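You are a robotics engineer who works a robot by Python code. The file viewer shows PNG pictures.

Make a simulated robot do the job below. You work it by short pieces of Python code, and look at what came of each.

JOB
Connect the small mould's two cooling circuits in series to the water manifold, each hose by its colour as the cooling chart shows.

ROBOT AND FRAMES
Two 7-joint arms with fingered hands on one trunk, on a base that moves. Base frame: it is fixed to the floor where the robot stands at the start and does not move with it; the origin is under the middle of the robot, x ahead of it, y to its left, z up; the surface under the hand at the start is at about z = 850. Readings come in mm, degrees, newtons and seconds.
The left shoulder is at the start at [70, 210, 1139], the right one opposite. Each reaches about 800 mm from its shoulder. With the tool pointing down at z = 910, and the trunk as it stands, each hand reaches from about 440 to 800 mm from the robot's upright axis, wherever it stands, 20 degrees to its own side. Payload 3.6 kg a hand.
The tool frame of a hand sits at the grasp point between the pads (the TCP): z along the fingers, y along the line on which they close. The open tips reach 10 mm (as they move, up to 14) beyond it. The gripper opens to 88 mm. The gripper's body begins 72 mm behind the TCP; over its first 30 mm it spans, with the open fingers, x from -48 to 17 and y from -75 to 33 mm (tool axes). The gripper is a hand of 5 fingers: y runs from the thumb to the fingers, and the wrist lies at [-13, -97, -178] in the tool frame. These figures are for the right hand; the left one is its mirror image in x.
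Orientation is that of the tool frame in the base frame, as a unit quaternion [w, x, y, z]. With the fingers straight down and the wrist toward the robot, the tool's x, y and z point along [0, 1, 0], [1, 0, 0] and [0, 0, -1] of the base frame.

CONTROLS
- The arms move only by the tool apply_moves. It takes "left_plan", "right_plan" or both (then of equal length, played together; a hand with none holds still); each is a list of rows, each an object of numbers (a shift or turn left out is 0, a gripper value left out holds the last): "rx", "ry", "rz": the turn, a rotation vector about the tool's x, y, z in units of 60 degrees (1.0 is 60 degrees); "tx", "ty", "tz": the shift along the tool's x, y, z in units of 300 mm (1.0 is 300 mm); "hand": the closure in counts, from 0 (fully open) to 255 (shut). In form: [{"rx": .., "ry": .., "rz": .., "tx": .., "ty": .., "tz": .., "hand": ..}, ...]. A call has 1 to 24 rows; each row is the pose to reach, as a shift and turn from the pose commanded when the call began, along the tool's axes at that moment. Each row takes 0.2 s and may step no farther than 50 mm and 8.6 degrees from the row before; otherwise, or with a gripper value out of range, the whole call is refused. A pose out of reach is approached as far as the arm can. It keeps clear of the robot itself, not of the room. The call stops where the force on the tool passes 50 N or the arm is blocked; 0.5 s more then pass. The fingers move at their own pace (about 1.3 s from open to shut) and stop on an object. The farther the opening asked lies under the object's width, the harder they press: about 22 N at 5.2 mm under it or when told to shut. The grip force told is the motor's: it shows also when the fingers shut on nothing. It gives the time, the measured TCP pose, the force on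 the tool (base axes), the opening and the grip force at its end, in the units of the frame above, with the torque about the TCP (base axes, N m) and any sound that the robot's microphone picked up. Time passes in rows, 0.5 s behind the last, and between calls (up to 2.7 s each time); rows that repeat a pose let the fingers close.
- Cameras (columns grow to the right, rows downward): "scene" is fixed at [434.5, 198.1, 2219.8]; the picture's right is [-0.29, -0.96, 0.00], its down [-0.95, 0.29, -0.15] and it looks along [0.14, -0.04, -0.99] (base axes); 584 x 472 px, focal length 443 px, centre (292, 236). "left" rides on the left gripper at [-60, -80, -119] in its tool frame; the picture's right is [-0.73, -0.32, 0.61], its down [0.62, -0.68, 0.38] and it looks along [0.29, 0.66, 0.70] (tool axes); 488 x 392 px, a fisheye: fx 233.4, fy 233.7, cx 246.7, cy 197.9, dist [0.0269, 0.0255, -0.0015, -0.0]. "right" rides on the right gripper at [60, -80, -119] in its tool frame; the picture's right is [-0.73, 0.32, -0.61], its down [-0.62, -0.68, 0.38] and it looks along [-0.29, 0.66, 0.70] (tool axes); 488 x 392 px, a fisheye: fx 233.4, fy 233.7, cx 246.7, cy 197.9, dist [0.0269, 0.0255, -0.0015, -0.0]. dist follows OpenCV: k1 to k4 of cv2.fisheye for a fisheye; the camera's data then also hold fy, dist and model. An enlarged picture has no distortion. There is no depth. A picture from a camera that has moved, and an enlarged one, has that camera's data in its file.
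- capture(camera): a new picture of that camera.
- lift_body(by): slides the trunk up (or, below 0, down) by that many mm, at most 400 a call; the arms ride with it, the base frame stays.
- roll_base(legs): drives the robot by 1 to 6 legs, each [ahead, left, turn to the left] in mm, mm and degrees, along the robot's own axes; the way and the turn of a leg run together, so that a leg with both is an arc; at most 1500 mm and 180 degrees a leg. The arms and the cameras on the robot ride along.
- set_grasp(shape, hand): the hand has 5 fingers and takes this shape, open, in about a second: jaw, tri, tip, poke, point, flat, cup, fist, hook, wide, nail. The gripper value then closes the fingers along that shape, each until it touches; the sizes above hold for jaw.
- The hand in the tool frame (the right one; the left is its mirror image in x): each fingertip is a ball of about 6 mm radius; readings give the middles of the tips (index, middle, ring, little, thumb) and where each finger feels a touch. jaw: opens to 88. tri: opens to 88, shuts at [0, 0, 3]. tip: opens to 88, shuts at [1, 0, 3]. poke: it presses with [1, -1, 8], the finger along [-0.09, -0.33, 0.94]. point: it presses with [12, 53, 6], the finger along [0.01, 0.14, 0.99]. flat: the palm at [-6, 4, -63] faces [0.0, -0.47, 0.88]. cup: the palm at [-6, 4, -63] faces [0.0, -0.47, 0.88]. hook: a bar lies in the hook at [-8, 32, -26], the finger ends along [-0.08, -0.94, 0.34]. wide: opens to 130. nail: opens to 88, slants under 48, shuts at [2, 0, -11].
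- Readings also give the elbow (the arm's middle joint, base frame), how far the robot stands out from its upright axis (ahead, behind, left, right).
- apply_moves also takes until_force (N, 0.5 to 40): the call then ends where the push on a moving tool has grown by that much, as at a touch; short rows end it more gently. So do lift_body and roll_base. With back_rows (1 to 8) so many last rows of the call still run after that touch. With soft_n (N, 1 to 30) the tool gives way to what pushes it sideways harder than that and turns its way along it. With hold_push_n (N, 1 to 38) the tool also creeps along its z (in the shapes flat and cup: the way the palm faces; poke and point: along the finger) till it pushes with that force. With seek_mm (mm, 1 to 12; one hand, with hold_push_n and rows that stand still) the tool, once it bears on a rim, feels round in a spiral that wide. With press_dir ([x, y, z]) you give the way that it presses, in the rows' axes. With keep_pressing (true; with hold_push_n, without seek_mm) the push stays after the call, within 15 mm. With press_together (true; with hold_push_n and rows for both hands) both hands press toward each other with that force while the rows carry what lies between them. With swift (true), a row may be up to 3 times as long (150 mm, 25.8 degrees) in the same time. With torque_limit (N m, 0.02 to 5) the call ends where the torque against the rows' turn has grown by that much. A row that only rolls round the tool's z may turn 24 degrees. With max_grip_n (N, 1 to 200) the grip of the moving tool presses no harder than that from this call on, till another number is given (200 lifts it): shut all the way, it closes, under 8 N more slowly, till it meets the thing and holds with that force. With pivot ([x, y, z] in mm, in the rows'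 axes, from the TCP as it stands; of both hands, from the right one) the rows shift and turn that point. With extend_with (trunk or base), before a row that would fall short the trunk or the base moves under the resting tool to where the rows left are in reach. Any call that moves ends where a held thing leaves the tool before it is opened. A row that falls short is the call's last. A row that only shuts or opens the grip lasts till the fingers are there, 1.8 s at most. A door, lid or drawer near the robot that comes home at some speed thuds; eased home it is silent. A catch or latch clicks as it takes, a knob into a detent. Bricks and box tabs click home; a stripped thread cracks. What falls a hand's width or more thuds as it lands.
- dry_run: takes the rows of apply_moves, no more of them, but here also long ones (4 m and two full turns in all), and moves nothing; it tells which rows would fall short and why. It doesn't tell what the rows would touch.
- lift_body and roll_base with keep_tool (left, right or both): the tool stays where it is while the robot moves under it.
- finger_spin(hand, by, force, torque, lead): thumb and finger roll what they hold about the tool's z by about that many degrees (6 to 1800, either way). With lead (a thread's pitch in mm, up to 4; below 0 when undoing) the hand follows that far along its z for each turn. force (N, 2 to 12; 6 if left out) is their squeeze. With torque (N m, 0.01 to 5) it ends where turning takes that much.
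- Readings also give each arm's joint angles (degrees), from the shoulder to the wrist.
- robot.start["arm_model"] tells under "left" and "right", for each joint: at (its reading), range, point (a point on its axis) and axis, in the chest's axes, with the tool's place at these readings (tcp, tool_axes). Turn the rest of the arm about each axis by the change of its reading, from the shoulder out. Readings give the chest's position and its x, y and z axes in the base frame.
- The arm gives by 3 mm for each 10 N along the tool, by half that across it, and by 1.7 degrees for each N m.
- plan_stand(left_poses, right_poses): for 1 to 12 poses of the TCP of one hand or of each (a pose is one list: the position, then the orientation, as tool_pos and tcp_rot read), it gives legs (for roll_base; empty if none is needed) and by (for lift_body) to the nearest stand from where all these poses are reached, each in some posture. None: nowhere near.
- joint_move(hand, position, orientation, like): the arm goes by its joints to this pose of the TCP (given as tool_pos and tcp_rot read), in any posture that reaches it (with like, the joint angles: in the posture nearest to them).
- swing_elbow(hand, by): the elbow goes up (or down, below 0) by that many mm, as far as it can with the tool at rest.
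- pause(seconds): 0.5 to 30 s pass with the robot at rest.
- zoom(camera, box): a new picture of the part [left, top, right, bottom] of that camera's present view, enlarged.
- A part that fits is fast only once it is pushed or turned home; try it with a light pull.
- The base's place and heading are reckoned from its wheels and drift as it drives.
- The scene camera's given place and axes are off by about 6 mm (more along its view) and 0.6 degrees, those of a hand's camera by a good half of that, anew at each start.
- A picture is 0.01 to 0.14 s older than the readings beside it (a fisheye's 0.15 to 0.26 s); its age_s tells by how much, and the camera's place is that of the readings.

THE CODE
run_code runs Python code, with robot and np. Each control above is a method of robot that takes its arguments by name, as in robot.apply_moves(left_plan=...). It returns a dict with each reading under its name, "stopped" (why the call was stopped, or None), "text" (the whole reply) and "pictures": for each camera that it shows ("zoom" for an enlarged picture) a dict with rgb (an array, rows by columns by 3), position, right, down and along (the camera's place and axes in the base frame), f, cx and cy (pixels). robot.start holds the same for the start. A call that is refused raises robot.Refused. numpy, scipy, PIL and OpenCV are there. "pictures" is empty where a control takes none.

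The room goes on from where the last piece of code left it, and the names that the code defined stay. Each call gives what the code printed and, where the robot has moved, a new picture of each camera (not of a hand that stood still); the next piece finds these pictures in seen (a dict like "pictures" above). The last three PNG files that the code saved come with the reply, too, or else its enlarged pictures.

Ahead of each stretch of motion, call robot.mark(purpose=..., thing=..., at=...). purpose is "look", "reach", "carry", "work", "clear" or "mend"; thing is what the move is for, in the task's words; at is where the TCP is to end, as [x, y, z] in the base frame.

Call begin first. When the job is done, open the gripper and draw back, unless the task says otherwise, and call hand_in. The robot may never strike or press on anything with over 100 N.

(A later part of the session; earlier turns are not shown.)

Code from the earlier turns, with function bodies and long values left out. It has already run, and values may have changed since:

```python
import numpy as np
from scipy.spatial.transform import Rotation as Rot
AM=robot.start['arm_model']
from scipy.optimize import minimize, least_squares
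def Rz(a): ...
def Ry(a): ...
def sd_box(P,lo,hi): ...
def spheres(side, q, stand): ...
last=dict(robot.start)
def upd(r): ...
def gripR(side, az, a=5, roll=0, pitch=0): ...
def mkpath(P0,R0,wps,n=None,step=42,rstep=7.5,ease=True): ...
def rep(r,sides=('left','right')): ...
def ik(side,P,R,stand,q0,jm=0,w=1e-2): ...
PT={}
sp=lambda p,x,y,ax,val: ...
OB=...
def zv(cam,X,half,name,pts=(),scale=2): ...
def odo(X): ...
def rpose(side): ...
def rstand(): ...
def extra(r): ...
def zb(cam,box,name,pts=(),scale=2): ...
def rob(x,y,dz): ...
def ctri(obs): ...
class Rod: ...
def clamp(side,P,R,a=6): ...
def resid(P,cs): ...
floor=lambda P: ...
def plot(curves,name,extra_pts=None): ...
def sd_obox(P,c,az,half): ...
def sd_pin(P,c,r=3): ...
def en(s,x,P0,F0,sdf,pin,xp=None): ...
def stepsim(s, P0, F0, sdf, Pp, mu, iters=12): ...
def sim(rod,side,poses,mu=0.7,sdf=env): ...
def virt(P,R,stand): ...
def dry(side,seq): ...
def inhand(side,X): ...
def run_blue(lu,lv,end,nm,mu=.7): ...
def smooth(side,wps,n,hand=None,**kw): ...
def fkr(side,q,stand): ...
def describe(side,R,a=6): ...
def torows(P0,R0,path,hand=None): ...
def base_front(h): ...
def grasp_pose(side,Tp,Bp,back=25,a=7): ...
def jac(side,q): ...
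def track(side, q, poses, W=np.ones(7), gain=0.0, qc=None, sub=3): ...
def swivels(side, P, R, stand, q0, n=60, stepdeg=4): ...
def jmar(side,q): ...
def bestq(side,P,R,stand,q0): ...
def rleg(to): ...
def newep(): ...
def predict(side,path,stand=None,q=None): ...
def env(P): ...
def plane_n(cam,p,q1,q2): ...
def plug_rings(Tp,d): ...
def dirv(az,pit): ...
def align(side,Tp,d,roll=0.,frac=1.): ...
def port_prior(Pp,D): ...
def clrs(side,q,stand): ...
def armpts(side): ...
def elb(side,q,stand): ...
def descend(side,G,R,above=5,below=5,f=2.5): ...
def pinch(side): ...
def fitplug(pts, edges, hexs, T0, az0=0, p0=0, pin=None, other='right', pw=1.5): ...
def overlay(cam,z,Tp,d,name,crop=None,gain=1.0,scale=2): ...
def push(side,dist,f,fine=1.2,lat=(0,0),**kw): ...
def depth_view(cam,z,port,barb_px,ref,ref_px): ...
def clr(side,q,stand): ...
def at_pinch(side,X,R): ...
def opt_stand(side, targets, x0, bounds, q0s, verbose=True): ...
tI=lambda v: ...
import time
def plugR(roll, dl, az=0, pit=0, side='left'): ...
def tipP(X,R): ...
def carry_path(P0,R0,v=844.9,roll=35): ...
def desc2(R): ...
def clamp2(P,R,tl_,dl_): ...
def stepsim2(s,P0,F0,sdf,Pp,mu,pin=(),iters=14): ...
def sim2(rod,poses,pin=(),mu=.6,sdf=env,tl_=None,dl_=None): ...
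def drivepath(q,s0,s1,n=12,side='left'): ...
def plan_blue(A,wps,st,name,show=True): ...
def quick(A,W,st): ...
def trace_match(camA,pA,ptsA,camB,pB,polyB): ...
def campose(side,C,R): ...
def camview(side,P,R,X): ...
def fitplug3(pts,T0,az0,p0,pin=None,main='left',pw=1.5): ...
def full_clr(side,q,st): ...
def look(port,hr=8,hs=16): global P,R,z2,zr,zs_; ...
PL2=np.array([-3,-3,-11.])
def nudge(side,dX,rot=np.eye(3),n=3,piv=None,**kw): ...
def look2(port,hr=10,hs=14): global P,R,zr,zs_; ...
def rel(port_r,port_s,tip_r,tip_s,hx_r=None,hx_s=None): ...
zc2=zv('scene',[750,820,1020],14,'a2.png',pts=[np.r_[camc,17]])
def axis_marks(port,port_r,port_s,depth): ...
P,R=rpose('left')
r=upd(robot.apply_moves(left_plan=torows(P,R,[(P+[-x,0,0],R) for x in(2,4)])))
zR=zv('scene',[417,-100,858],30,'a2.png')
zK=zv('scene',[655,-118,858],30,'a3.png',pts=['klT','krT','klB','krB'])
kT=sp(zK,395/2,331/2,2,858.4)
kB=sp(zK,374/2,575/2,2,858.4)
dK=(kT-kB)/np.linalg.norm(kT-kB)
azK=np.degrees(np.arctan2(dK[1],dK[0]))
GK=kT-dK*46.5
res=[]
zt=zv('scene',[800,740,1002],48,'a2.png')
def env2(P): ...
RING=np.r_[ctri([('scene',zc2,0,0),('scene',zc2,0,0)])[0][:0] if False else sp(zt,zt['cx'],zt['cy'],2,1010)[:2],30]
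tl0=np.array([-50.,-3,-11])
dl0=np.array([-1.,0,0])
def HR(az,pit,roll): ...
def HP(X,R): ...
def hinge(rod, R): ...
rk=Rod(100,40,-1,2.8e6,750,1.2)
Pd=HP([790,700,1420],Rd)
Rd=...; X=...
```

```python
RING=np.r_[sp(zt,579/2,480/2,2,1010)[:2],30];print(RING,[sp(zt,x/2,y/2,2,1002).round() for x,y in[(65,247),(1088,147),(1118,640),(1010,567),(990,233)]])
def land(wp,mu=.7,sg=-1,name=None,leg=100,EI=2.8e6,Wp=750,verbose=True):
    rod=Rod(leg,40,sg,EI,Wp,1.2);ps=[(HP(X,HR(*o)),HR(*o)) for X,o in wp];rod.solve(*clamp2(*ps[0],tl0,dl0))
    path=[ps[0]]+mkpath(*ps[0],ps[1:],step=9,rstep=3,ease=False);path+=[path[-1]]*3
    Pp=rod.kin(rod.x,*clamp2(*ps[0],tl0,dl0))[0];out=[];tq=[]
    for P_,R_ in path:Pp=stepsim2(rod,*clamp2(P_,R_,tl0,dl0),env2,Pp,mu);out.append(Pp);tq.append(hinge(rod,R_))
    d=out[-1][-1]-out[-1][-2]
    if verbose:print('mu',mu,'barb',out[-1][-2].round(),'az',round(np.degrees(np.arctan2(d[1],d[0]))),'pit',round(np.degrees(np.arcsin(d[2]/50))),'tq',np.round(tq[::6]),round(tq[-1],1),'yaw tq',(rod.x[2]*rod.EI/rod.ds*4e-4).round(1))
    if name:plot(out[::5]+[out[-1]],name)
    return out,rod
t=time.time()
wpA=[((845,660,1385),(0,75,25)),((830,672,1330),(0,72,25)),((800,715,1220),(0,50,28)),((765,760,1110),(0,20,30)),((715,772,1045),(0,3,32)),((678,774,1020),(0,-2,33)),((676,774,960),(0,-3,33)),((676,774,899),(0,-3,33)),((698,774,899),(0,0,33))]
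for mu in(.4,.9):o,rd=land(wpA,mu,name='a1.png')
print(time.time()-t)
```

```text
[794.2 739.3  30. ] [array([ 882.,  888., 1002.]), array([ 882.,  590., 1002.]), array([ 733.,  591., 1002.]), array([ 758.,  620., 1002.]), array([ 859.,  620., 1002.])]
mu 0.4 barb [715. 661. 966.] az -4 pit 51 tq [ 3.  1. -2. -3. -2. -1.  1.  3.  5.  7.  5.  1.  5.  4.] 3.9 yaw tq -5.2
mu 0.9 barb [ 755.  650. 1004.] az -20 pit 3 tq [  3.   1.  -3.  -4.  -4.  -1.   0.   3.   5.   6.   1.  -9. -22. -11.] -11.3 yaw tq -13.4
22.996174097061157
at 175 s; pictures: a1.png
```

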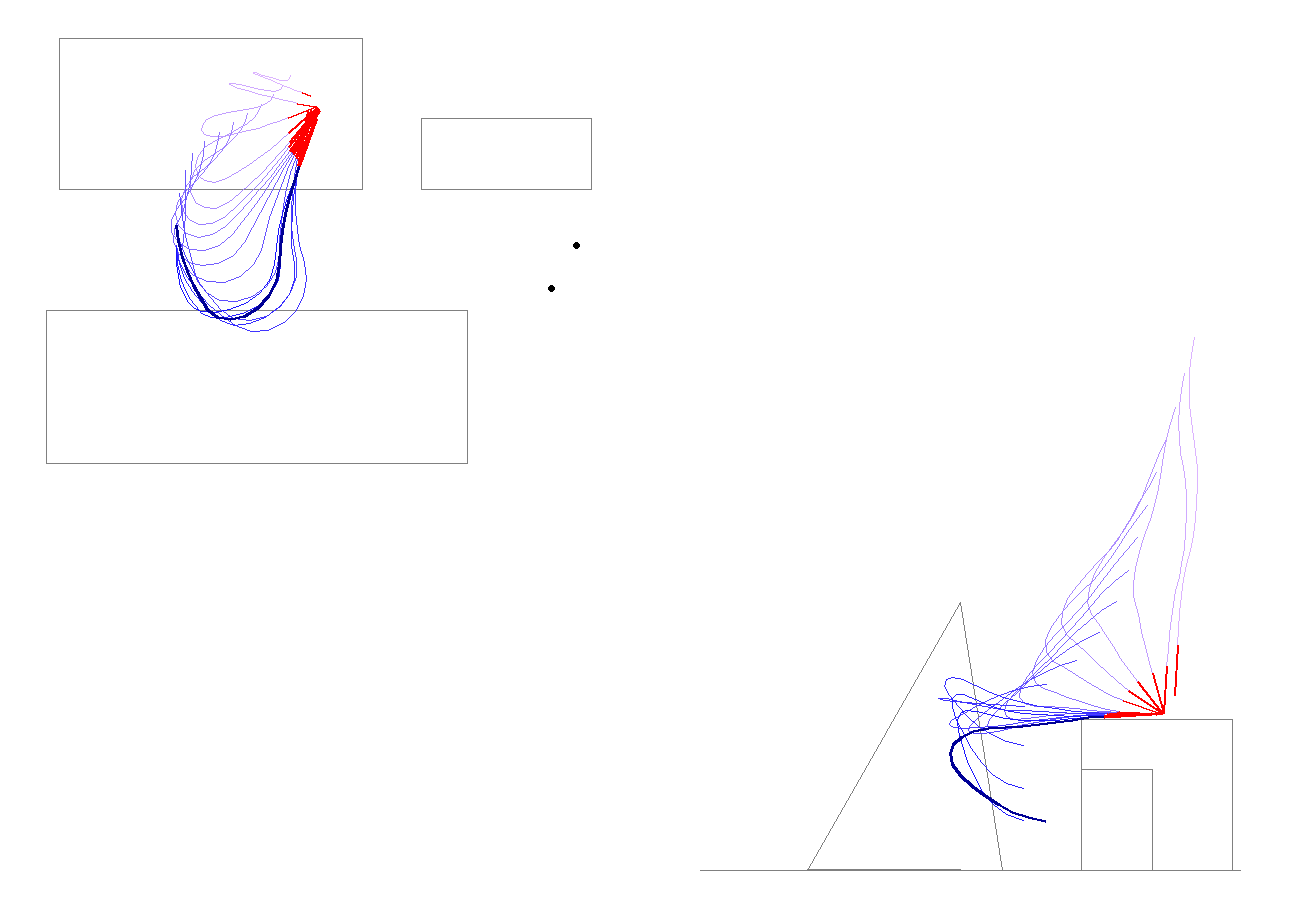

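```python
def need(X1,X2,sg=-1,roll=33,EI=2.8e6,az2=None):
    # plug 2 rests with its middle at X2; returns friction needed and its heading
    rod=Rod(100,40,sg,EI,750,1.2);N=rod.N;R_=HR(0,0,roll);c=clamp2(HP(X1,R_),R_,tl0,dl0);kk=20.
    def f(x):
        P,Fs,Gs=rod.kin(x,*c);m=(P[N]+P[N+1])/2;sh=np.r_[X2[:2],0]-np.r_[m[:2],0]
        return m,P
    pins=[(N,np.array([X2[0]-25,X2[1],1009.]),np.array([5,5,5.])),(N+1,np.array([X2[0]+25,X2[1],1009.]),np.array([5,5,5.]))];P=rod.solve(*c,None,pins,it=400)
    for it in range(7):
        d=P[N+1]-P[N];d[2]=0;d/=np.linalg.norm(d)
        if az2 is not None:d=dirv(az2,0)
        pins=[(N,np.r_[X2[:2],1009]-25*d,np.array([kk,kk,200])),(N+1,np.r_[X2[:2],1009]+25*d,np.array([kk,kk,200]))];P=rod.solve(*c,None,pins,it=400)
    F=np.array([(X-P[i])*k for i,X,k in pins]);Ft=F.sum(0);d=P[N+1]-P[N]
    return round(np.hypot(*Ft[:2])/Ft[2],2),Ft.round(),F[:,2].round(),round(np.degrees(np.arctan2(d[1],d[0])))
t=time.time()
for X1 in((678,774,899),(698,774,899)):
    for X2 in((750,680),(750,640),(770,680),(770,620),(790,650)):print(X1,X2,need(X1,np.array(X2,float)))
print(time.time()-t)
```

```text
(678, 774, 899) (750, 680) (np.float64(0.27), array([ 289.,  -79., 1108.]), array([1006.,  102.]), -2)
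(678, 774, 899) (750, 640) (np.float64(0.3), array([ 295., -164., 1129.]), array([1049.,   80.]), -14)
(678, 774, 899) (770, 680) (np.float64(0.33), array([ 361.,  -78., 1113.]), array([987., 125.]), 0)
(678, 774, 899) (770, 620) (np.float64(0.38), array([ 374., -223., 1151.]), array([1065.,   87.]), -17)
(678, 774, 899) (790, 650) (np.float64(0.41), array([ 437., -151., 1139.]), array([1019.,  120.]), -7)
(698, 774, 899) (750, 680) (np.float64(0.21), array([ 217.,  -78., 1102.]), array([1028.,   74.]), -5)
(698, 774, 899) (750, 640) (np.float64(0.25), array([ 229., -156., 1121.]), array([1061.,   61.]), -17)
(698, 774, 899) (770, 680) (np.float64(0.27), array([ 289.,  -79., 1108.]), array([1006.,  102.]), -2)
(698, 774, 899) (770, 620) (np.float64(0.32), array([ 304., -213., 1142.]), array([1070.,   71.]), -20)
(698, 774, 899) (790, 650) (np.float64(0.35), array([ 363., -146., 1130.]), array([1027.,  104.]), -9)
2.5597102642059326
at 175 s; pictures: none, as the robot has not moved
```

```python
def torq(X1,X2,R_,hingeang=0,sg=-1):
    rod=Rod(100,40,sg,2.8e6,750,1.2);N=rod.N;Rp=R_@Ry(hingeang);c=clamp2(HP(X1,Rp),Rp,tl0,dl0);kk=20.;d=dirv(-12,0)
    pins=[(N,np.r_[X2[:2],1009]-25*d,np.array([kk,kk,200])),(N+1,np.r_[X2[:2],1009]+25*d,np.array([kk,kk,200]))]
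    rod.solve(*c,None,pins,it=600);dd=Rp@dl0
    return round(hinge(rod,Rp),1),round(rod.x[2]*rod.EI/rod.ds*4e-4,1),round(rod.x[0]*rod.EI/rod.ds*4e-4*1.2,1),'az',round(np.degrees(np.arctan2(dd[1],dd[0]))),'pit',round(np.degrees(np.arcsin(dd[2])))
for X2 in((775,660),(775,630)):
  for roll in(25,35,45):
    print(X2,roll,[torq((680,774,899),np.array(X2,float),HR(0,0,roll),h) for h in(0,15,30,-15)])
```

```text
(775, 660) 25 [(np.float64(-7.1), np.float64(-13.5), np.float64(2.1), 'az', 0, 'pit', 0), (np.float64(-6.7), np.float64(-12.0), np.float64(2.3), 'az', -6, 'pit', -14), (np.float64(-5.7), np.float64(-10.4), np.float64(2.3), 'az', -14, 'pit', -27), (np.float64(-6.8), np.float64(-14.7), np.float64(1.7), 'az', 6, 'pit', 14)]
(775, 660) 35 [(np.float64(-4.3), np.float64(-13.3), np.float64(0.9), 'az', 0, 'pit', 0), (np.float64(-4.3), np.float64(-12.5), np.float64(1.2), 'az', -9, 'pit', -12), (np.float64(-3.9), np.float64(-11.3), np.float64(1.3), 'az', -18, 'pit', -24), (np.float64(-4.0), np.float64(-13.9), np.float64(0.6), 'az', 9, 'pit', 12)]
(775, 660) 45 [(np.float64(-1.4), np.float64(-12.9), np.float64(-0.2), 'az', 0, 'pit', 0), (np.float64(-1.7), np.float64(-12.7), np.float64(0.1), 'az', -11, 'pit', -11), (np.float64(-1.8), np.float64(-12.1), np.float64(0.4), 'az', -22, 'pit', -21), (np.float64(-1.2), np.float64(-12.7), np.float64(-0.5), 'az', 11, 'pit', 11)]
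(775, 630) 25 [(np.float64(-6.2), np.float64(-15.6), np.float64(1.6), 'az', 0, 'pit', 0), (np.float64(-6.0), np.float64(-14.5), np.float64(1.8), 'az', -6, 'pit', -14), (np.float64(-5.2), np.float64(-13.2), np.float64(2.0), 'az', -14, 'pit', -27), (np.float64(-5.9), np.float64(-16.5), np.float64(1.2), 'az', 6, 'pit', 14)]
(775, 630) 35 [(np.float64(-3.1), np.float64(-15.4), np.float64(0.4), 'az', 0, 'pit', 0), (np.float64(-3.2), np.float64(-15.0), np.float64(0.7), 'az', -9, 'pit', -12), (np.float64(-3.0), np.float64(-14.2), np.float64(1.0), 'az', -18, 'pit', -24), (np.float64(-2.8), np.float64(-15.5), np.float64(0.1), 'az', 9, 'pit', 12)]
(775, 630) 45 [(np.float64(0.1), np.float64(-14.8), np.float64(-0.7), 'az', 0, 'pit', 0), (np.float64(-0.1), np.float64(-15.1), np.float64(-0.4), 'az', -11, 'pit', -11), (np.float64(-0.4), np.float64(-15.0), np.float64(-0.0), 'az', -22, 'pit', -21), (np.float64(0.2), np.float64(-14.1), np.float64(-1.0), 'az', 11, 'pit', 11)]
at 175 s; pictures: none, as the robot has not moved
```

```python
def runq(side,q,st,wps,step=25,rstep=5,show=True,lab=''):
    st=np.array(st,float);P1,R1=fkr(side,q,st);pc=mkpath(P1,R1,wps,step=step,rstep=rstep,ease=False);qs,cl=predict(side,pc,st,np.array(q,float))
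    err=max(np.linalg.norm(fkr(side,x,st)[0]-p[0]) for x,p in zip(qs,pc));wl=min(clrs(side,x,st)['wall'][0] for x in qs[::2]);fc=[full_clr(side,x,st) for x in qs]
    if show:print(lab,'jm',round(min(jmar(side,x) for x in qs)),'card',min(f[0] for f in fc),'mould',min(f[1] for f in fc),'wall',wl,'err',round(err,1),'q',qs[-1].round())
    return qs
def hp(X,o):R_=HR(*o);return HP(X,R_),R_
def robp(st,x,y,dz,az,pit,roll):R_=HR(az+st[2],pit,roll);return HP(Rz(st[2])@np.array([x,y,dz])+np.array([st[0],st[1],st[3]]),R_),R_
SM=rstand();q=np.array(last['left_joint angles']);P,R=rpose('left')
ret=[(P+R@np.array([0,0,-16])+[-3,0,0],R),(P+[-8,8,70],Ry(-2)@R),(P+[-4,-5,150],R),hp((735,690,1085),(-20,0,28)),robp(SM,490,260,-300,-8,0,10)]
qs=runq('left',q,SM,ret,lab='retreat');qT=qs[-1]
for SB in[(60,-230,0,1385),(70,-260,-8,1385),(60,-230,0,1300),(90,-200,0,1385),(80,-250,8,1385)]:
    SB=np.array(SB,float);print(SB,fkr('left',qT,SB)[0].round())
    Rk=gripR('left',azK,6,-1);Pk=at_pinch('left',GK,Rk)
    qk=runq('left',qT,SB,[(Pk+[0,0,60],Rk),(Pk,Rk)],lab='  pick')[-1]
    lift=[(Pk+[-2,0,30],Rk),hp(GK+[-15,-8,130],(azK,22,5)),hp(GK+[-25,-20,270],(azK+5,50,12)),hp(GK+[-30,-20,390],(azK+12,68,20)),robp(np.r_[SB[:3],1385],480,385,15,25,72,28)]
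    ql=runq('left',qk,SB,lift,lab='  lift')[-1]
    land_=[hp((828,672,1330),(-3,70,28)),hp((800,715,1220),(0,50,32)),hp((765,760,1110),(0,20,36)),hp((715,772,1045),(0,0,40)),hp((682,774,1015),(0,-7,40)),hp((680,774,899),(0,-7,40)),hp((699,774,899),(0,-6,40))]
    if SB[3]>1380:print('   dangle at',fkr('left',ql,SM)[0].round());qi=runq('left',ql,SM,land_,lab='  land')[-1]
```

```text
retreat jm 0 card 21 mould 11 wall 73 err 0.0 q [ 102.   41. -128.  104.   75.  -80.  147.]
[  60. -230.    0. 1385.] [ 547.   31. 1074.]
  pick jm 1 card 410 mould 550 wall 199 err 4.5 q [  56.   -8. -129.   14.   70.  -62.  131.]
  lift jm 0 card 353 mould 542 wall 205 err 54.9 q [  6.  93.   7. 137.  31. -81. 167.]
   dangle at [ 852.  662. 1395.]
  land jm 0 card 3 mould 7 wall 28 err 11.3 q [  83.   74. -146.   96.   87.  -29.  142.]
[  70. -260.   -8. 1385.] [ 589.  -69. 1074.]
  pick jm 2 card 458 mould 612 wall 199 err 0.0 q [  66.   14. -132.   49.   65.  -64.  151.]
  lift jm 0 card 375 mould 573 wall 201 err 444.6 q [ 44. -20.  32. 137. -27. -81.  59.]
   dangle at [ 855.  649. 1384.]
  land jm 0 card 3 mould 7 wall 30 err 63.9 q [ 62.  -7. 119.  96. -60. -69.  17.]
[  60. -230.    0. 1300.] [547.  31. 989.]
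  pick jm 0 card 389 mould 544 wall 200 err 0.0 q [  76.    5. -130.   54.   69.  -73.  146.]
  lift jm 0 card 370 mould 558 wall 201 err 40.2 q [ 168.   74. -145.  128.   45.  -81.  168.]
[  90. -200.    0. 1385.] [ 577.   61. 1074.]
  pick jm 1 card 383 mould 519 wall 198 err 0.0 q [  60.   -6. -131.   31.   67.  -67.  143.]
  lift jm 0 card 330 mould 496 wall 195 err 113.8 q [-27.  92.  39. 136.  28. -81. 168.]
   dangle at [ 857.  656. 1390.]
  land jm 0 card 3 mould 7 wall 24 err 11.1 q [  83.   74. -146.   96.   87.  -29.  142.]
[  80. -250.    8. 1385.] [ 526.   77. 1074.]
  pick jm 1 card 372 mould 518 wall 198 err 9.5 q [  57.  -11. -131.   20.   67.  -62.  132.]
  lift jm 0 card 340 mould 537 wall 203 err 59.9 q [ 60.  93. -48. 137.  31. -81. 169.]
   dangle at [ 853.  679. 1386.]
  land jm 0 card 3 mould 7 wall 27 err 12.7 q [  82.   74. -146.   96.   87.  -29.  142.]
at 175 s; pictures: none, as the robot has not moved
```

```python
SMn=np.array([220,560,-30,1385.])
qI=np.array([66,83,-127,95,79,-40,132.])
for X in[(830,660,1385),(830,640,1385)]:
  for pit in(55,75):
    for yaz in(10,35,60):
        out=[]
        for roll in(0,20,40,60):
            az=yaz-90+roll;P_,R_=hp(X,(az,pit,roll));best=None
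            for q0_ in([90,60,-110,125,40,-50,130],[30,40,-50,125,0,-40,100],[100,100,-100,125,60,-60,140]):
                b=bestq('left',P_,R_,SMn,q0_)
                if best is None or b[0]>best[0]:best=b
            out.append((roll,az,best[0],best[3]))
        print(X,pit,yaz,out)
```

```text
(830, 660, 1385) 55 10 [(0, -80, 23, [138, 101, -116, 121, 77, -53, 85]), (20, -60, 26, [118, 98, -96, 118, 85, -55, 92]), (40, -40, 28, [100, 98, -81, 116, 91, -53, 99]), (60, -20, 28, [130, 100, -109, 116, 93, -53, 106])]
(830, 660, 1385) 55 35 [(0, -55, 12, [105, 95, -86, 132, 50, -69, 127]), (20, -35, 15, [52, 97, -34, 129, 59, -66, 135]), (40, -15, 16, [70, 96, -51, 128, 63, -65, 142]), (60, 5, 14, [138, 98, -117, 130, 60, -66, 149])]
(830, 660, 1385) 55 60 [(0, -30, 1, [-5, 120, 11, 133, 51, -79, 171]), (20, -10, -1, [-6, 114, 16, 131, 57, -81, 173]), (40, 10, -5, [167, 77, -152, 132, 55, -85, 177]), (60, 30, -9, [105, 85, -88, 134, 46, -90, 181])]
(830, 660, 1385) 75 10 [(0, -80, 22, [136, 109, -121, 122, 77, -31, 90]), (20, -60, 22, [135, 108, -119, 122, 78, -34, 94]), (40, -40, 22, [137, 108, -120, 122, 80, -35, 97]), (60, -20, 22, [133, 108, -118, 122, 81, -31, 101])]
(830, 660, 1385) 75 35 [(0, -55, 8, [135, 104, -123, 136, 28, -55, 143]), (20, -35, 8, [136, 104, -122, 136, 32, -56, 145]), (40, -15, 8, [136, 104, -123, 136, 33, -56, 149]), (60, 5, 8, [137, 105, -124, 136, 31, -54, 155])]
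(830, 660, 1385) 75 60 [(0, -30, -8, [-15, 103, 17, 140, 21, -89, 179]), (20, -10, -8, [158, 81, -153, 139, 23, -89, 179]), (40, 10, -9, [145, 84, -139, 139, 23, -90, 181]), (60, 30, 1, [43, -22, 35, 140, -26, -80, 65])]
(830, 640, 1385) 55 10 [(0, -80, 22, [137, 98, -117, 122, 74, -51, 90]), (20, -60, 25, [132, 95, -110, 119, 81, -56, 97]), (40, -40, 27, [106, 95, -87, 117, 88, -54, 103]), (60, -20, 27, [136, 98, -116, 117, 89, -52, 110])]
(830, 640, 1385) 55 35 [(0, -55, 12, [38, 93, -21, 132, 48, -69, 132]), (20, -35, 12, [22, 94, -4, 129, 57, -69, 138]), (40, -15, 15, [35, 95, -17, 129, 62, -66, 147]), (60, 5, 14, [134, 94, -115, 130, 58, -65, 154])]
(830, 640, 1385) 55 60 [(0, -30, -2, [-12, 123, 17, 132, 52, -81, 174]), (20, -10, -3, [-15, 115, 25, 131, 57, -83, 175]), (40, 10, -7, [153, 74, -139, 131, 55, -88, 179]), (60, 30, -12, [102, 81, -84, 134, 45, -93, 184])]
(830, 640, 1385) 75 10 [(0, -80, 20, [138, 106, -124, 124, 69, -30, 98]), (20, -60, 21, [136, 105, -122, 123, 72, -33, 101]), (40, -40, 21, [134, 104, -120, 123, 74, -32, 105]), (60, -20, 21, [133, 105, -120, 123, 74, -30, 110])]
(830, 640, 1385) 75 35 [(0, -55, 7, [131, 99, -121, 137, 25, -57, 150]), (20, -35, 8, [131, 99, -120, 136, 29, -58, 152]), (40, -15, 8, [131, 99, -121, 136, 30, -57, 156]), (60, 5, 8, [128, 99, -119, 136, 27, -55, 163])]
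(830, 640, 1385) 75 60 [(0, -30, 3, [39, -20, 27, 139, -30, -78, 58]), (20, -10, 1, [41, -21, 28, 138, -31, -80, 61]), (40, 10, 0, [41, -21, 28, 138, -30, -81, 66]), (60, 30, 2, [40, -21, 29, 139, -29, -79, 71])]
at 175 s; pictures: none, as the robot has not moved
```

```python
wpB=[((848,650,1385),(-30,62,45)),((835,662,1325),(-26,58,45)),((805,715,1215),(-15,38,43)),((768,760,1110),(-5,15,42)),((722,772,1045),(0,0,41)),((682,774,1015),(0,-4,40)),((680,774,960),(0,-4,40)),((680,774,899),(0,-4,40)),((698,774,899),(0,0,40))]
t=time.time()
for mu in(.55,.9):o,rd=land(wpB,mu,name='a1.png' if mu>.6 else 'a2.png');print(o[0][-2:].round())
for q0_ in([100,98,-81,116,91,-53,99],[130,100,-109,116,93,-53,106],[60,98,-45,116,91,-53,99]):
    qd,e=ik('left',*hp(*wpB[0]),SMn,np.array(q0_,float));print(qd.round(),e);runq('left',qd,SMn,[hp(*w) for w in wpB[1:]],lab='land')
print(time.time()-t)
```

```text
mu 0.55 barb [725. 655. 969.] az -6 pit 47 tq [ 4.  1. -3. -5. -4. -3. -1.  1.  3.  8. 10.  9.  4.  5.] 5.2 yaw tq -5.8
[[ 815.  657. 1074.]
 [ 807.  654. 1025.]]
mu 0.9 barb [725. 664. 974.] az -2 pit 39 tq [ 4.  1. -4. -5. -4. -3. -1.  1.  3.  5.  5.  0.  0.  3.] 3.6 yaw tq -5.7
[[ 815.  657. 1074.]
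 [ 807.  654. 1025.]]
[ 99.  98. -84. 118.  80. -43. 112.] 0.0017635247225034172
land jm 18 card 2 mould 18 wall -1 err 0.0 q [  64.   79. -123.   99.   70.  -31.  151.]
[ 129.   98. -111.  118.   78.  -47.  111.] 0.0012748678839714772
land jm 1 card 2 mould 18 wall -1 err 0.0 q [  82.   76. -145.   99.   71.  -26.  155.]
[ 60. 100. -50. 118.  82. -37. 114.] 0.002248316373019919
land jm 18 card 2 mould 18 wall -1 err 0.0 q [ 31.  81. -85.  99.  68. -37. 147.]
22.01022171974182
at 175 s; pictures: a2.png, a1.png
```

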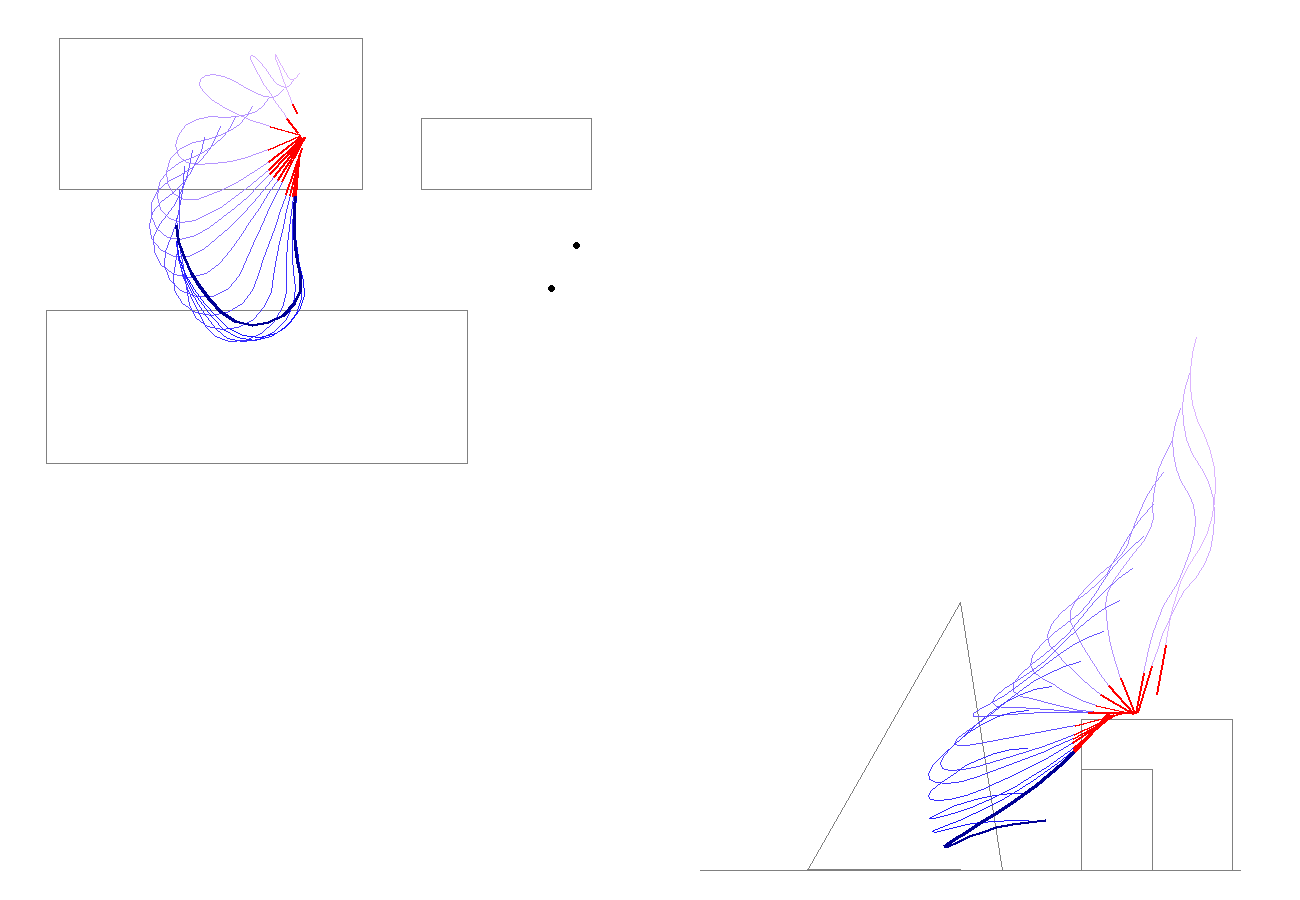

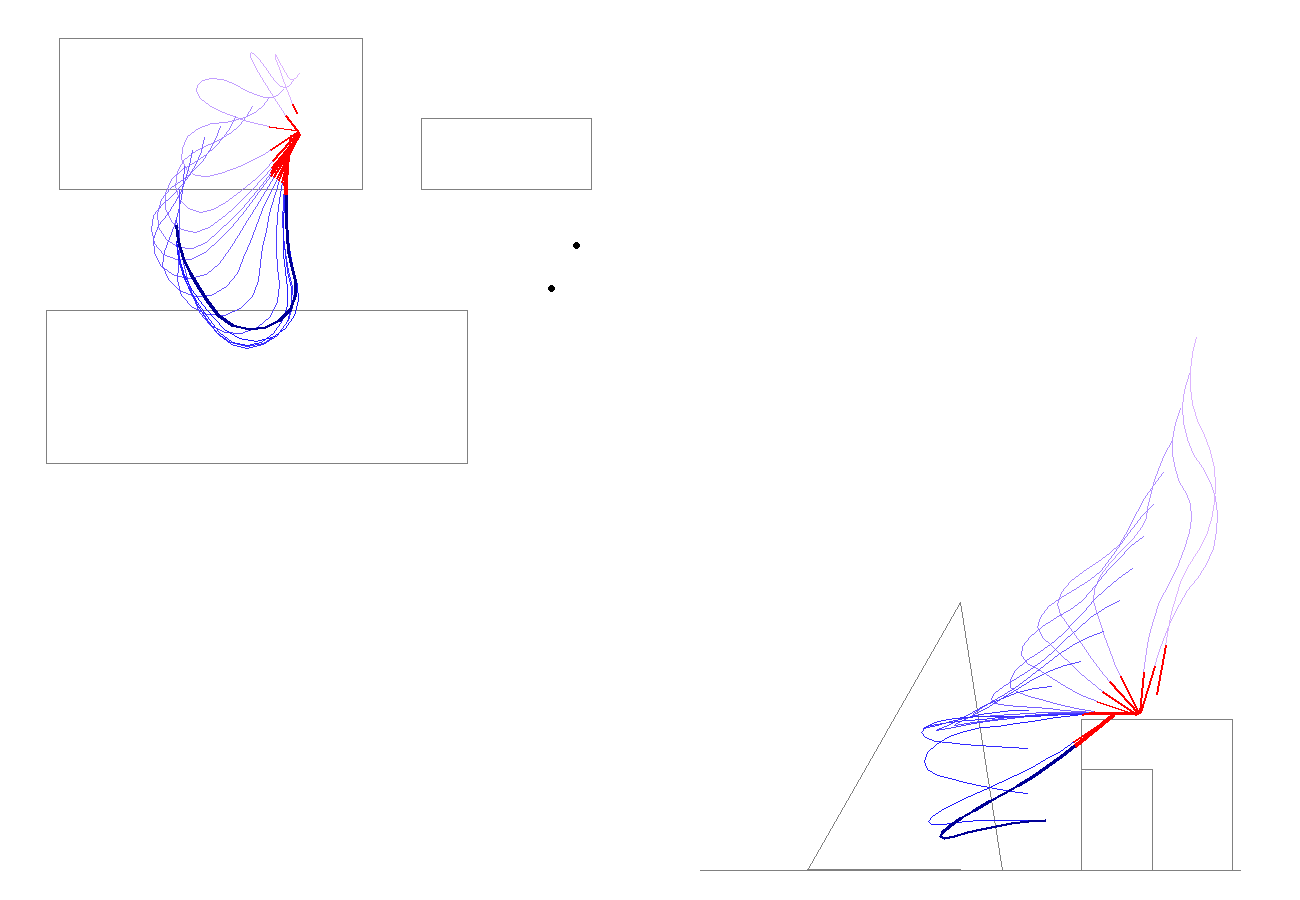

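```python
tail=[((775,760,1110),(-3,15,42)),((725,772,1045),(0,0,41)),((682,774,1015),(0,-4,40)),((680,774,960),(0,-4,40)),((680,774,899),(0,-4,40)),((698,774,899),(0,0,40))]
wpC=[((850,660,1385),(-10,88,42)),((850,664,1355),(-10,86,42)),((838,685,1300),(-10,70,42)),((812,722,1210),(-8,42,42))]+tail
t=time.time()
for mu in(.5,.9):o,rd=land(wpC,mu,name='a1.png' if mu>.6 else 'a2.png');print(o[0][-2:].round(),[int(x[-1][0]) for x in o[::6]])
for q0_ in([100,98,-85,132,40,-53,140],[130,100,-115,132,40,-53,140],[60,98,-45,132,40,-53,140]):
    qd,e=ik('left',*hp(*wpC[0]),SMn,np.array(q0_,float));print(qd.round(),e);runq('left',qd,SMn,[hp(*w) for w in wpC[1:]],lab='land')
print(time.time()-t)
```

```text
mu 0.5 barb [ 744.  652. 1004.] az -12 pit 4 tq [ 0. -0. -3. -5. -4. -1.  1.  4.  6.  8.  6. -1. -9. -4.] -3.5 yaw tq -12.4
[[ 838.  652. 1074.]
 [ 831.  647. 1025.]] [830, 819, 817, 815, 814, 813, 813, 813, 812, 809, 801, 798, 794, 792]
mu 0.9 barb [ 755.  656. 1004.] az -16 pit 2 tq [  0.  -0.  -4.  -5.  -4.  -2.   1.   3.   5.   7.   4.  -8. -20. -13.] -12.0 yaw tq -13.4
[[ 838.  652. 1074.]
 [ 831.  647. 1025.]] [830, 820, 819, 817, 815, 813, 813, 813, 813, 812, 810, 807, 804, 803]
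[ 125.  101. -123.  134.    3.  -50.  172.] 0.014994826640566998
land jm 0 card 2 mould 18 wall 5 err 0.0 q [  82.   75. -146.   99.   71.  -26.  155.]
[ 132.  102. -130.  134.    4.  -50.  169.] 0.004821482680212745
land jm 0 card 2 mould 18 wall 5 err 0.0 q [  82.   75. -146.   99.   71.  -26.  155.]
[ 125.  101. -123.  134.    3.  -50.  172.] 0.03205996429437203
land jm 0 card 2 mould 18 wall 5 err 0.0 q [  82.   75. -146.   99.   71.  -26.  155.]
18.80955219268799
at 175 s; pictures: a2.png, a1.png
```

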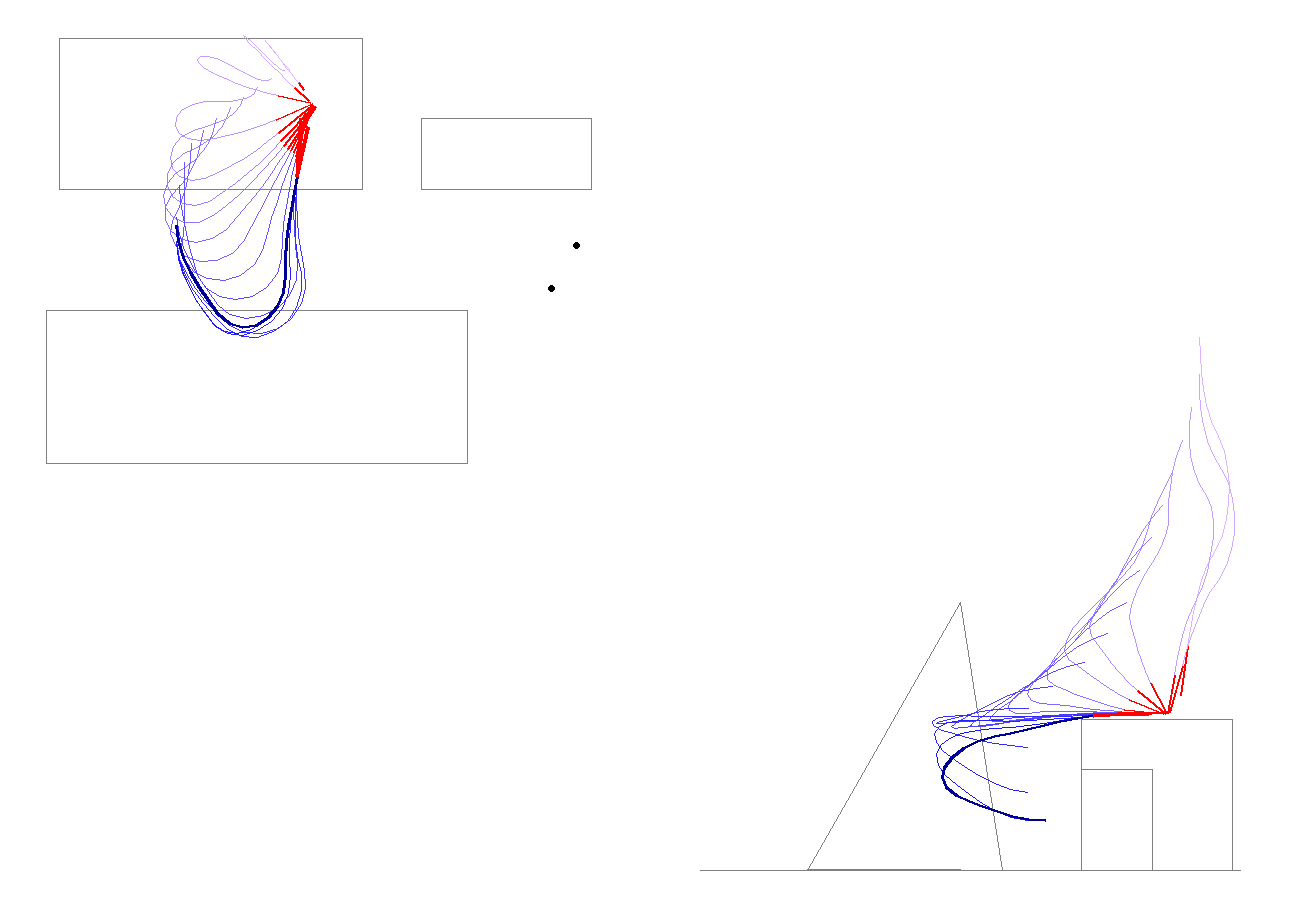

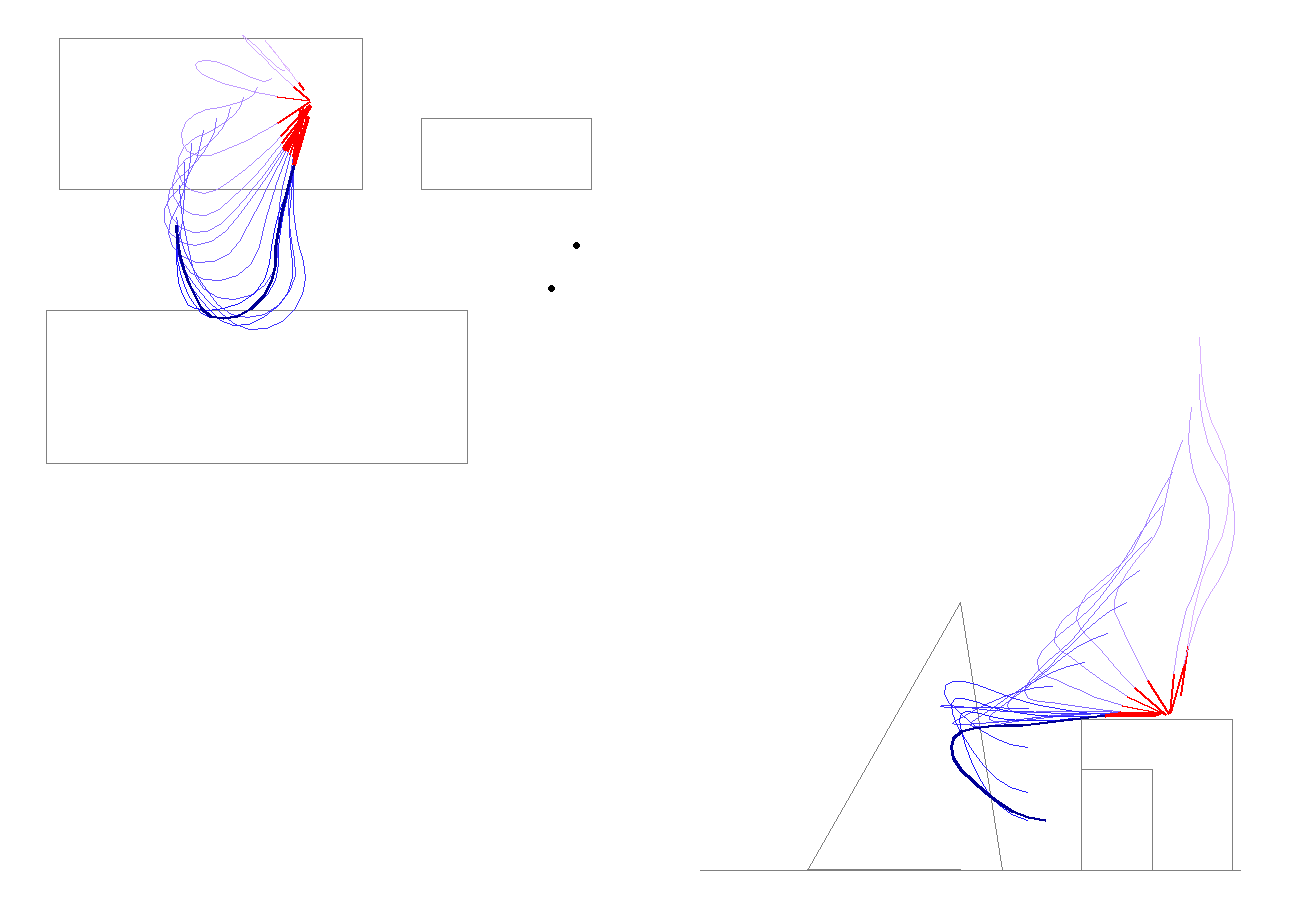

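```python
for X,az in[((765,650),-15),((775,630),-30),((790,660),-45),((770,830),10),((790,800),-15),((790,850),-30),((780,700),-60)]:
    R_=gripR('left',az,4,2);P_=at_pinch('left',[X[0],X[1],1009],R_)
    sw=[q for q in swivels('left',P_,R_,SMn,np.array([70,80,-110,100,70,-60,140.]),n=40,stepdeg=6) if jmar('left',q)>0];sw.sort(key=lambda q:q[0])
    print(X,az,[(int(q[0]),int(q[2]),int(jmar('left',q))) for q in sw[::3]],min(clrs('left',q,SMn)['wall'][0] for q in sw) if sw else None)
def torq2(X1,X2,az2,R_,h,sg):
    rod=Rod(100,40,sg,2.8e6,750,1.2);N=rod.N;Rp=R_@Ry(h);c=clamp2(HP(X1,Rp),Rp,tl0,dl0);kk=20.;d=dirv(az2,0)
    pins=[(N,np.r_[X2[:2],1009]-25*d,np.array([kk,kk,200])),(N+1,np.r_[X2[:2],1009]+25*d,np.array([kk,kk,200]))];P=rod.solve(*c,None,pins,it=800)
    return float(round(hinge(rod,Rp),1)),float(round(rod.x[2]*rod.EI/rod.ds*4e-4,1)),float(round(rod.x[0]*rod.EI/rod.ds*4e-4*1.2,1))
for roll in(20,30):print(roll,[torq2((680,705,899),np.array([790,830.]),10,HR(0,0,roll),h,1) for h in(0,15,30,45)])
```

```text
(765, 650) -15 [(94, -137, 0)] 75
(775, 630) -30 [(92, -134, 1), (99, -145, 1)] 78
(790, 660) -45 [(76, -114, 0), (86, -127, 4), (95, -139, 7)] 54
(770, 830) 10 [(95, -137, 0)] 34
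(790, 800) -15 [(77, -116, 0), (88, -129, 2), (99, -142, 4)] 50
(790, 850) -30 [(-22, -3, 0), (-17, -14, 4), (-7, -28, 7), (4, -41, 8), (16, -54, 9), (29, -67, 9), (41, -80, 10), (54, -93, 10), (66, -106, 11), (79, -119, 11), (91, -132, 12), (103, -145, 1)] 63
(780, 700) -60 [(10, -38, 0), (20, -51, 2), (31, -65, 4), (43, -78, 5), (54, -91, 7), (66, -104, 8), (77, -118, 10), (88, -131, 12), (98, -144, 2)] 58
20 [(-17.9, 12.6, -7.1), (-15.7, 9.5, -7.1), (-12.5, 6.8, -6.7), (-8.5, 4.4, -6.0)]
30 [(-19.4, 10.8, -8.3), (-16.7, 7.7, -8.1), (-13.1, 5.0, -7.6), (-8.7, 2.7, -6.8)]
at 175 s; pictures: none, as the robot has not moved
```

```python
def opt_floor(X,x0,bounds,q0,azr=(-45,-10),ar=(-8,6),rr=(0,7)):
    rg=np.array(AM['left']['range'],float);sc=np.array([5,5,1,5.])
    def parts(x):return x[:4]*sc,x[4:11],gripR('left',x[11],x[12],x[13])
    def eq(x):
        st,q,R=parts(x);P,Rt=fkr('left',q,st);return np.r_[P-at_pinch('left',X,R),Rot.from_matrix(R.T@Rt).as_rotvec()*200]
    def ine(x):
        st,q,R=parts(x);S_,r,_,_=spheres('left',q,st);return np.r_[OB['card'](S_)-r-x[-1],(OB['mould'](S_)-r)[3:]+2-x[-1],(q-rg[:,0])*1.5-x[-1],(rg[:,1]-q)*1.5-x[-1]]
    R=gripR('left',np.mean(azr),0,4);q,_=ik('left',at_pinch('left',X,R),R,np.array(x0,float),np.array(q0,float),jm=-20)
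    r=minimize(lambda x:-x[-1],np.r_[np.array(x0)/sc,q,np.mean(azr),0,4,-20],method='SLSQP',bounds=[(a/s,b/s) for (a,b),s in zip(bounds,sc)]+[(None,None)]*7+[azr,ar,rr,(None,None)],constraints=[{'type':'eq','fun':eq},{'type':'ineq','fun':ine}],options={'maxiter':60})
    st,q,R=parts(r.x);print(X,'score',round(r.x[-1],1),'st',st.round(),'q',q.round(),'az,a,roll',r.x[11:14].round(),'jm',round(jmar('left',q)),full_clr('left',q,st),'elb',elb('left',q,st).round(),'eq',np.abs(eq(r.x)).max().round(1));return st,q,R
for X in([680,630,857],[680,690,857],[660,660,857]):
  for x0,q0_ in(((235,560,-60,1330),[60,70,-125,80,80,-50,140]),((235,450,-60,1330),[0,70,-70,80,110,-50,100]),((235,450,-30,1330),[-20,20,-20,80,-50,-50,90])):
    opt_floor(X,x0,[(150,240),(250,565),(-90,0),(1200,1395)],q0_)
```

```text
[680, 630, 857] score 13.6 st [ 186.  499.  -51. 1303.] q [  61.   84. -118.  112.   56.  -72.  163.] az,a,roll [-20.  -8.   7.] jm 9 (14, 18, 9) elb [ 655.  738. 1263.] eq 0.0
[680, 630, 857] score 14.9 st [ 198.  398.  -48. 1326.] q [ -5.  89. -60. 106.  55. -61. 162.] az,a,roll [-10.  -8.   7.] jm 10 (15, 18, 27) elb [ 637.  685. 1293.] eq 0.0
[680, 630, 857] score -33.6 st [ 229.  338.  -43. 1389.] q [-37.  14.  32.  99.  -2. -70.  72.] az,a,roll [-39.  -8.   7.] jm 11 (-34, 6, 9) elb [ 373.  619. 1140.] eq 0.0
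[680, 690, 857] score 12.1 st [ 224.  542.  -51. 1303.] q [  58.   86. -122.  121.   41.  -73.  164.] az,a,roll [-32.  -8.   6.] jm 8 (12, 10, 9) elb [ 685.  793. 1266.] eq 0.0
[680, 690, 857] score 12.1 st [ 238.  522.  -52. 1287.] q [  65.   93. -131.  126.   38.  -73.  164.] az,a,roll [-32.  -8.   6.] jm 8 (12, 10, 9) elb [ 686.  792. 1266.] eq 0.0
[680, 690, 857] score -32.8 st [ 240.  270.  -47. 1394.] q [-48.  21.  40.  83.  11. -55.  87.] az,a,roll [-22.  -2.   4.] jm 18 (-33, 3, 25) elb [ 399.  593. 1191.] eq 0.0
[660, 660, 857] score -3.5 st [ 237.  551.  -56. 1328.] q [  32.   82. -102.  121.   38.  -74.  174.] az,a,roll [-33.  -8.   7.] jm -2 (-3, 29, 9) elb [ 718.  751. 1262.] eq 0.0
[660, 660, 857] score 4.9 st [ 236.  455.  -53. 1346.] q [-54.  77. -12. 113.  42. -69. 169.] az,a,roll [-12.  -8.   7.] jm 3 (5, 3, 25) elb [ 653.  748. 1277.] eq 0.0
[660, 660, 857] score -32.9 st [ 240.  282.  -52. 1391.] q [-53.   9.  45.  91.  11. -50.  86.] az,a,roll [-25.   3.   7.] jm 13 (-33, 37, 25) elb [ 365.  578. 1192.] eq 0.0
at 175 s; pictures: none, as the robot has not moved
```

```python
def opt_multi(targets,x0,bounds,q0s):
    rg=np.array(AM['left']['range'],float);sc=np.array([5,5,1,5.])
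    def parts(x):return x[:4]*sc,[(x[4+10*i:11+10*i],gripR('left',*x[11+10*i:14+10*i]),t[0]) for i,t in enumerate(targets)]
    def eq(x):
        st,ps=parts(x);res=[]
        for q,R,X in ps:P,Rt=fkr('left',q,st);res+=[P-at_pinch('left',X,R),Rot.from_matrix(R.T@Rt).as_rotvec()*200]
        return np.concatenate(res)
    def ine(x):
        st,ps=parts(x);res=[]
        for q,R,X in ps:S_,r,_,_=spheres('left',q,st);res+=[OB['card'](S_)-r-x[-1],(OB['mould'](S_)-r)[3:]+4-x[-1],(OB['manif'](S_)-r)[3:]+4-x[-1],(q-rg[:,0])*1.3-x[-1],(rg[:,1]-q)*1.3-x[-1]]
        return np.concatenate(res)
    xi=list(np.array(x0)/sc);bd=[(a/s,b/s) for (a,b),s in zip(bounds,sc)]
    for t,q0_ in zip(targets,q0s):
        m=[np.mean(k) for k in t[1:]];R=gripR('left',*m);q,_=ik('left',at_pinch('left',t[0],R),R,np.array(x0,float),np.array(q0_,float),jm=-20);xi+=list(q)+m;bd+=[(None,None)]*7+list(t[1:])
    r=minimize(lambda x:-x[-1],np.r_[xi,-20],method='SLSQP',bounds=bd+[(None,None)],constraints=[{'type':'eq','fun':eq},{'type':'ineq','fun':ine}],options={'maxiter':45})
    st,ps=parts(r.x);print('score',round(r.x[-1],1),'st',st.round(),'eq',np.abs(eq(r.x)).max().round(1))
    for i,(q,R,X) in enumerate(ps):print('  ',X,q.round(),r.x[11+10*i:14+10*i].round(),'jm',round(jmar('left',q)),full_clr('left',q,st),elb('left',q,st).round())
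    return st,ps
tIN2=([680,774,899],(0,0),(-8,-3),(25,42));tO1=([680,705,899],(0,0),(-8,-3),(22,36))
t=time.time()
for X in([685,610,857],[695,580,857]):
  tF=(X,(-35,-15),(-8,4),(0,5))
  opt_multi([tIN2,tO1,tF],(200,490,-48,1330),[(120,235),(300,565),(-70,-20),(1250,1395)],[[50,90,-115,90,80,-30,135],[50,85,-115,95,70,-35,145],[55,84,-115,110,56,-70,160]]);print(time.time()-t)
```

```text
score 10.8 st [ 194.  478.  -48. 1332.] eq 0.0
   [680, 774, 899] [  48.  106. -118.  100.   90.  -30.  125.] [ 0. -8. 30.] jm 29 (11, 13, 25) [ 586.  809. 1362.]
   [680, 705, 899] [  50.  103. -113.  109.   70.  -39.  152.] [ 0. -5. 28.] jm 20 (15, 16, 25) [ 597.  801. 1351.]
   [685, 610, 857] [  54.   77. -114.  108.   48.  -73.  161.] [-29.  -8.   5.] jm 8 (11, 7, 9) [ 663.  710. 1266.]
12.758346796035767
score 9.9 st [ 170.  467.  -48. 1330.] eq 0.0
   [680, 774, 899] [  48.  105. -117.   96.   91.  -32.  125.] [ 0. -6. 28.] jm 30 (10, 14, 25) [ 565.  797. 1357.]
   [680, 705, 899] [  49.  102. -111.  105.   73.  -42.  149.] [ 0. -4. 25.] jm 23 (11, 15, 25) [ 578.  788. 1346.]
   [695, 580, 857] [  54.   75. -109.  102.   54.  -73.  164.] [-19.  -4.   5.] jm 8 (10, 6, 9) [ 643.  689. 1258.]
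20.75764799118042
at 175 s; pictures: none, as the robot has not moved
```

```python
SK=np.array([190,475,-48,1335.])
def env2(P):
    ring=np.maximum(np.hypot(P[:,0]-RING[0],P[:,1]-RING[1])-RING[2],P[:,2]-1010)
    return np.minimum(np.minimum(env(P),sd_box(P,(732,577,700),(882,903,866))),np.minimum(888-P[:,0],np.maximum(ring,990-P[:,2])))
for X in[(730,590,1335)]:
  for pit in(50,65):
    for yaz in(-45,-25,-5,15):
        out=[]
        for roll in(30,50):
            az=yaz-90+roll;P_,R_=hp(X,(az,pit,roll));best=None
            for q0_ in([90,100,-90,125,80,-50,100],[100,100,-100,130,40,-60,140]):
                b=bestq('left',P_,R_,SK,q0_)
                if best is None or b[0]>best[0]:best=b
            out.append((roll,az,best[0],best[3]))
        print(X,pit,yaz,out)
tailK=[((700,760,1060),(-6,8,36)),((684,774,1010),(0,-4,33)),((680,774,960),(0,-5,32)),((680,774,899),(0,-5,32)),((698,774,899),(0,0,32))]
wpD=[((745,570,1335),(-65,60,45)),((742,578,1225),(-55,58,45)),((730,640,1170),(-35,42,42)),((715,710,1115),(-18,24,39))]+tailK
for mu in(.5,.9):o,rd=land(wpD,mu,name='a1.png' if mu>.6 else 'a2.png');print(o[0][-2:].round(),o[-1][-1].round())
```

```text
(730, 590, 1335) 50 -45 [(30, -105, 6, [57, 127, -60, 99, 158, -75, 6]), (50, -85, 2, [53, 127, -60, 97, 162, -79, 15])]
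(730, 590, 1335) 50 -25 [(30, -85, 15, [77, 132, -66, 111, 141, -66, 33]), (50, -65, 14, [70, 133, -66, 108, 150, -66, 37])]
(730, 590, 1335) 50 -5 [(30, -65, 13, [97, 134, -69, 123, 116, -66, 66]), (50, -45, 13, [97, 134, -71, 121, 120, -67, 74])]
(730, 590, 1335) 50 15 [(30, -45, 10, [104, 136, -68, 134, 95, -70, 95]), (50, -25, 10, [109, 136, -72, 133, 99, -71, 104])]
(730, 590, 1335) 65 -45 [(30, -105, 3, [79, 123, -74, 97, 160, -78, 9]), (50, -85, 2, [78, 123, -75, 97, 161, -79, 16])]
(730, 590, 1335) 65 -25 [(30, -85, 15, [98, 132, -80, 111, 141, -65, 32]), (50, -65, 15, [94, 132, -80, 110, 146, -65, 36])]
(730, 590, 1335) 65 -5 [(30, -65, 10, [128, 137, -84, 125, 108, -71, 66]), (50, -45, 9, [128, 138, -85, 124, 110, -71, 73])]
(730, 590, 1335) 65 15 [(30, -45, 6, [136, 141, -84, 138, 86, -75, 91]), (50, -25, 5, [136, 142, -84, 138, 87, -74, 97])]
mu 0.5 barb [627. 651. 857.] az -42 pit 0 tq [ 4.  4.  4.  3.  3.  7. 16. 22. 20.  8.  7.  4.  1.] 0.1 yaw tq 7.1
[[ 721.  596. 1025.]
 [ 713.  598.  975.]] [664. 617. 857.]
mu 0.9 barb [626. 658. 857.] az -41 pit 0 tq [ 4.  4.  4.  3.  4.  8. 16. 21. 17.  5.  5.  3.  1.] -0.3 yaw tq 7.9
[[ 721.  596. 1025.]
 [ 713.  598.  975.]] [664. 625. 857.]
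at 175 s; pictures: a2.png, a1.png
```

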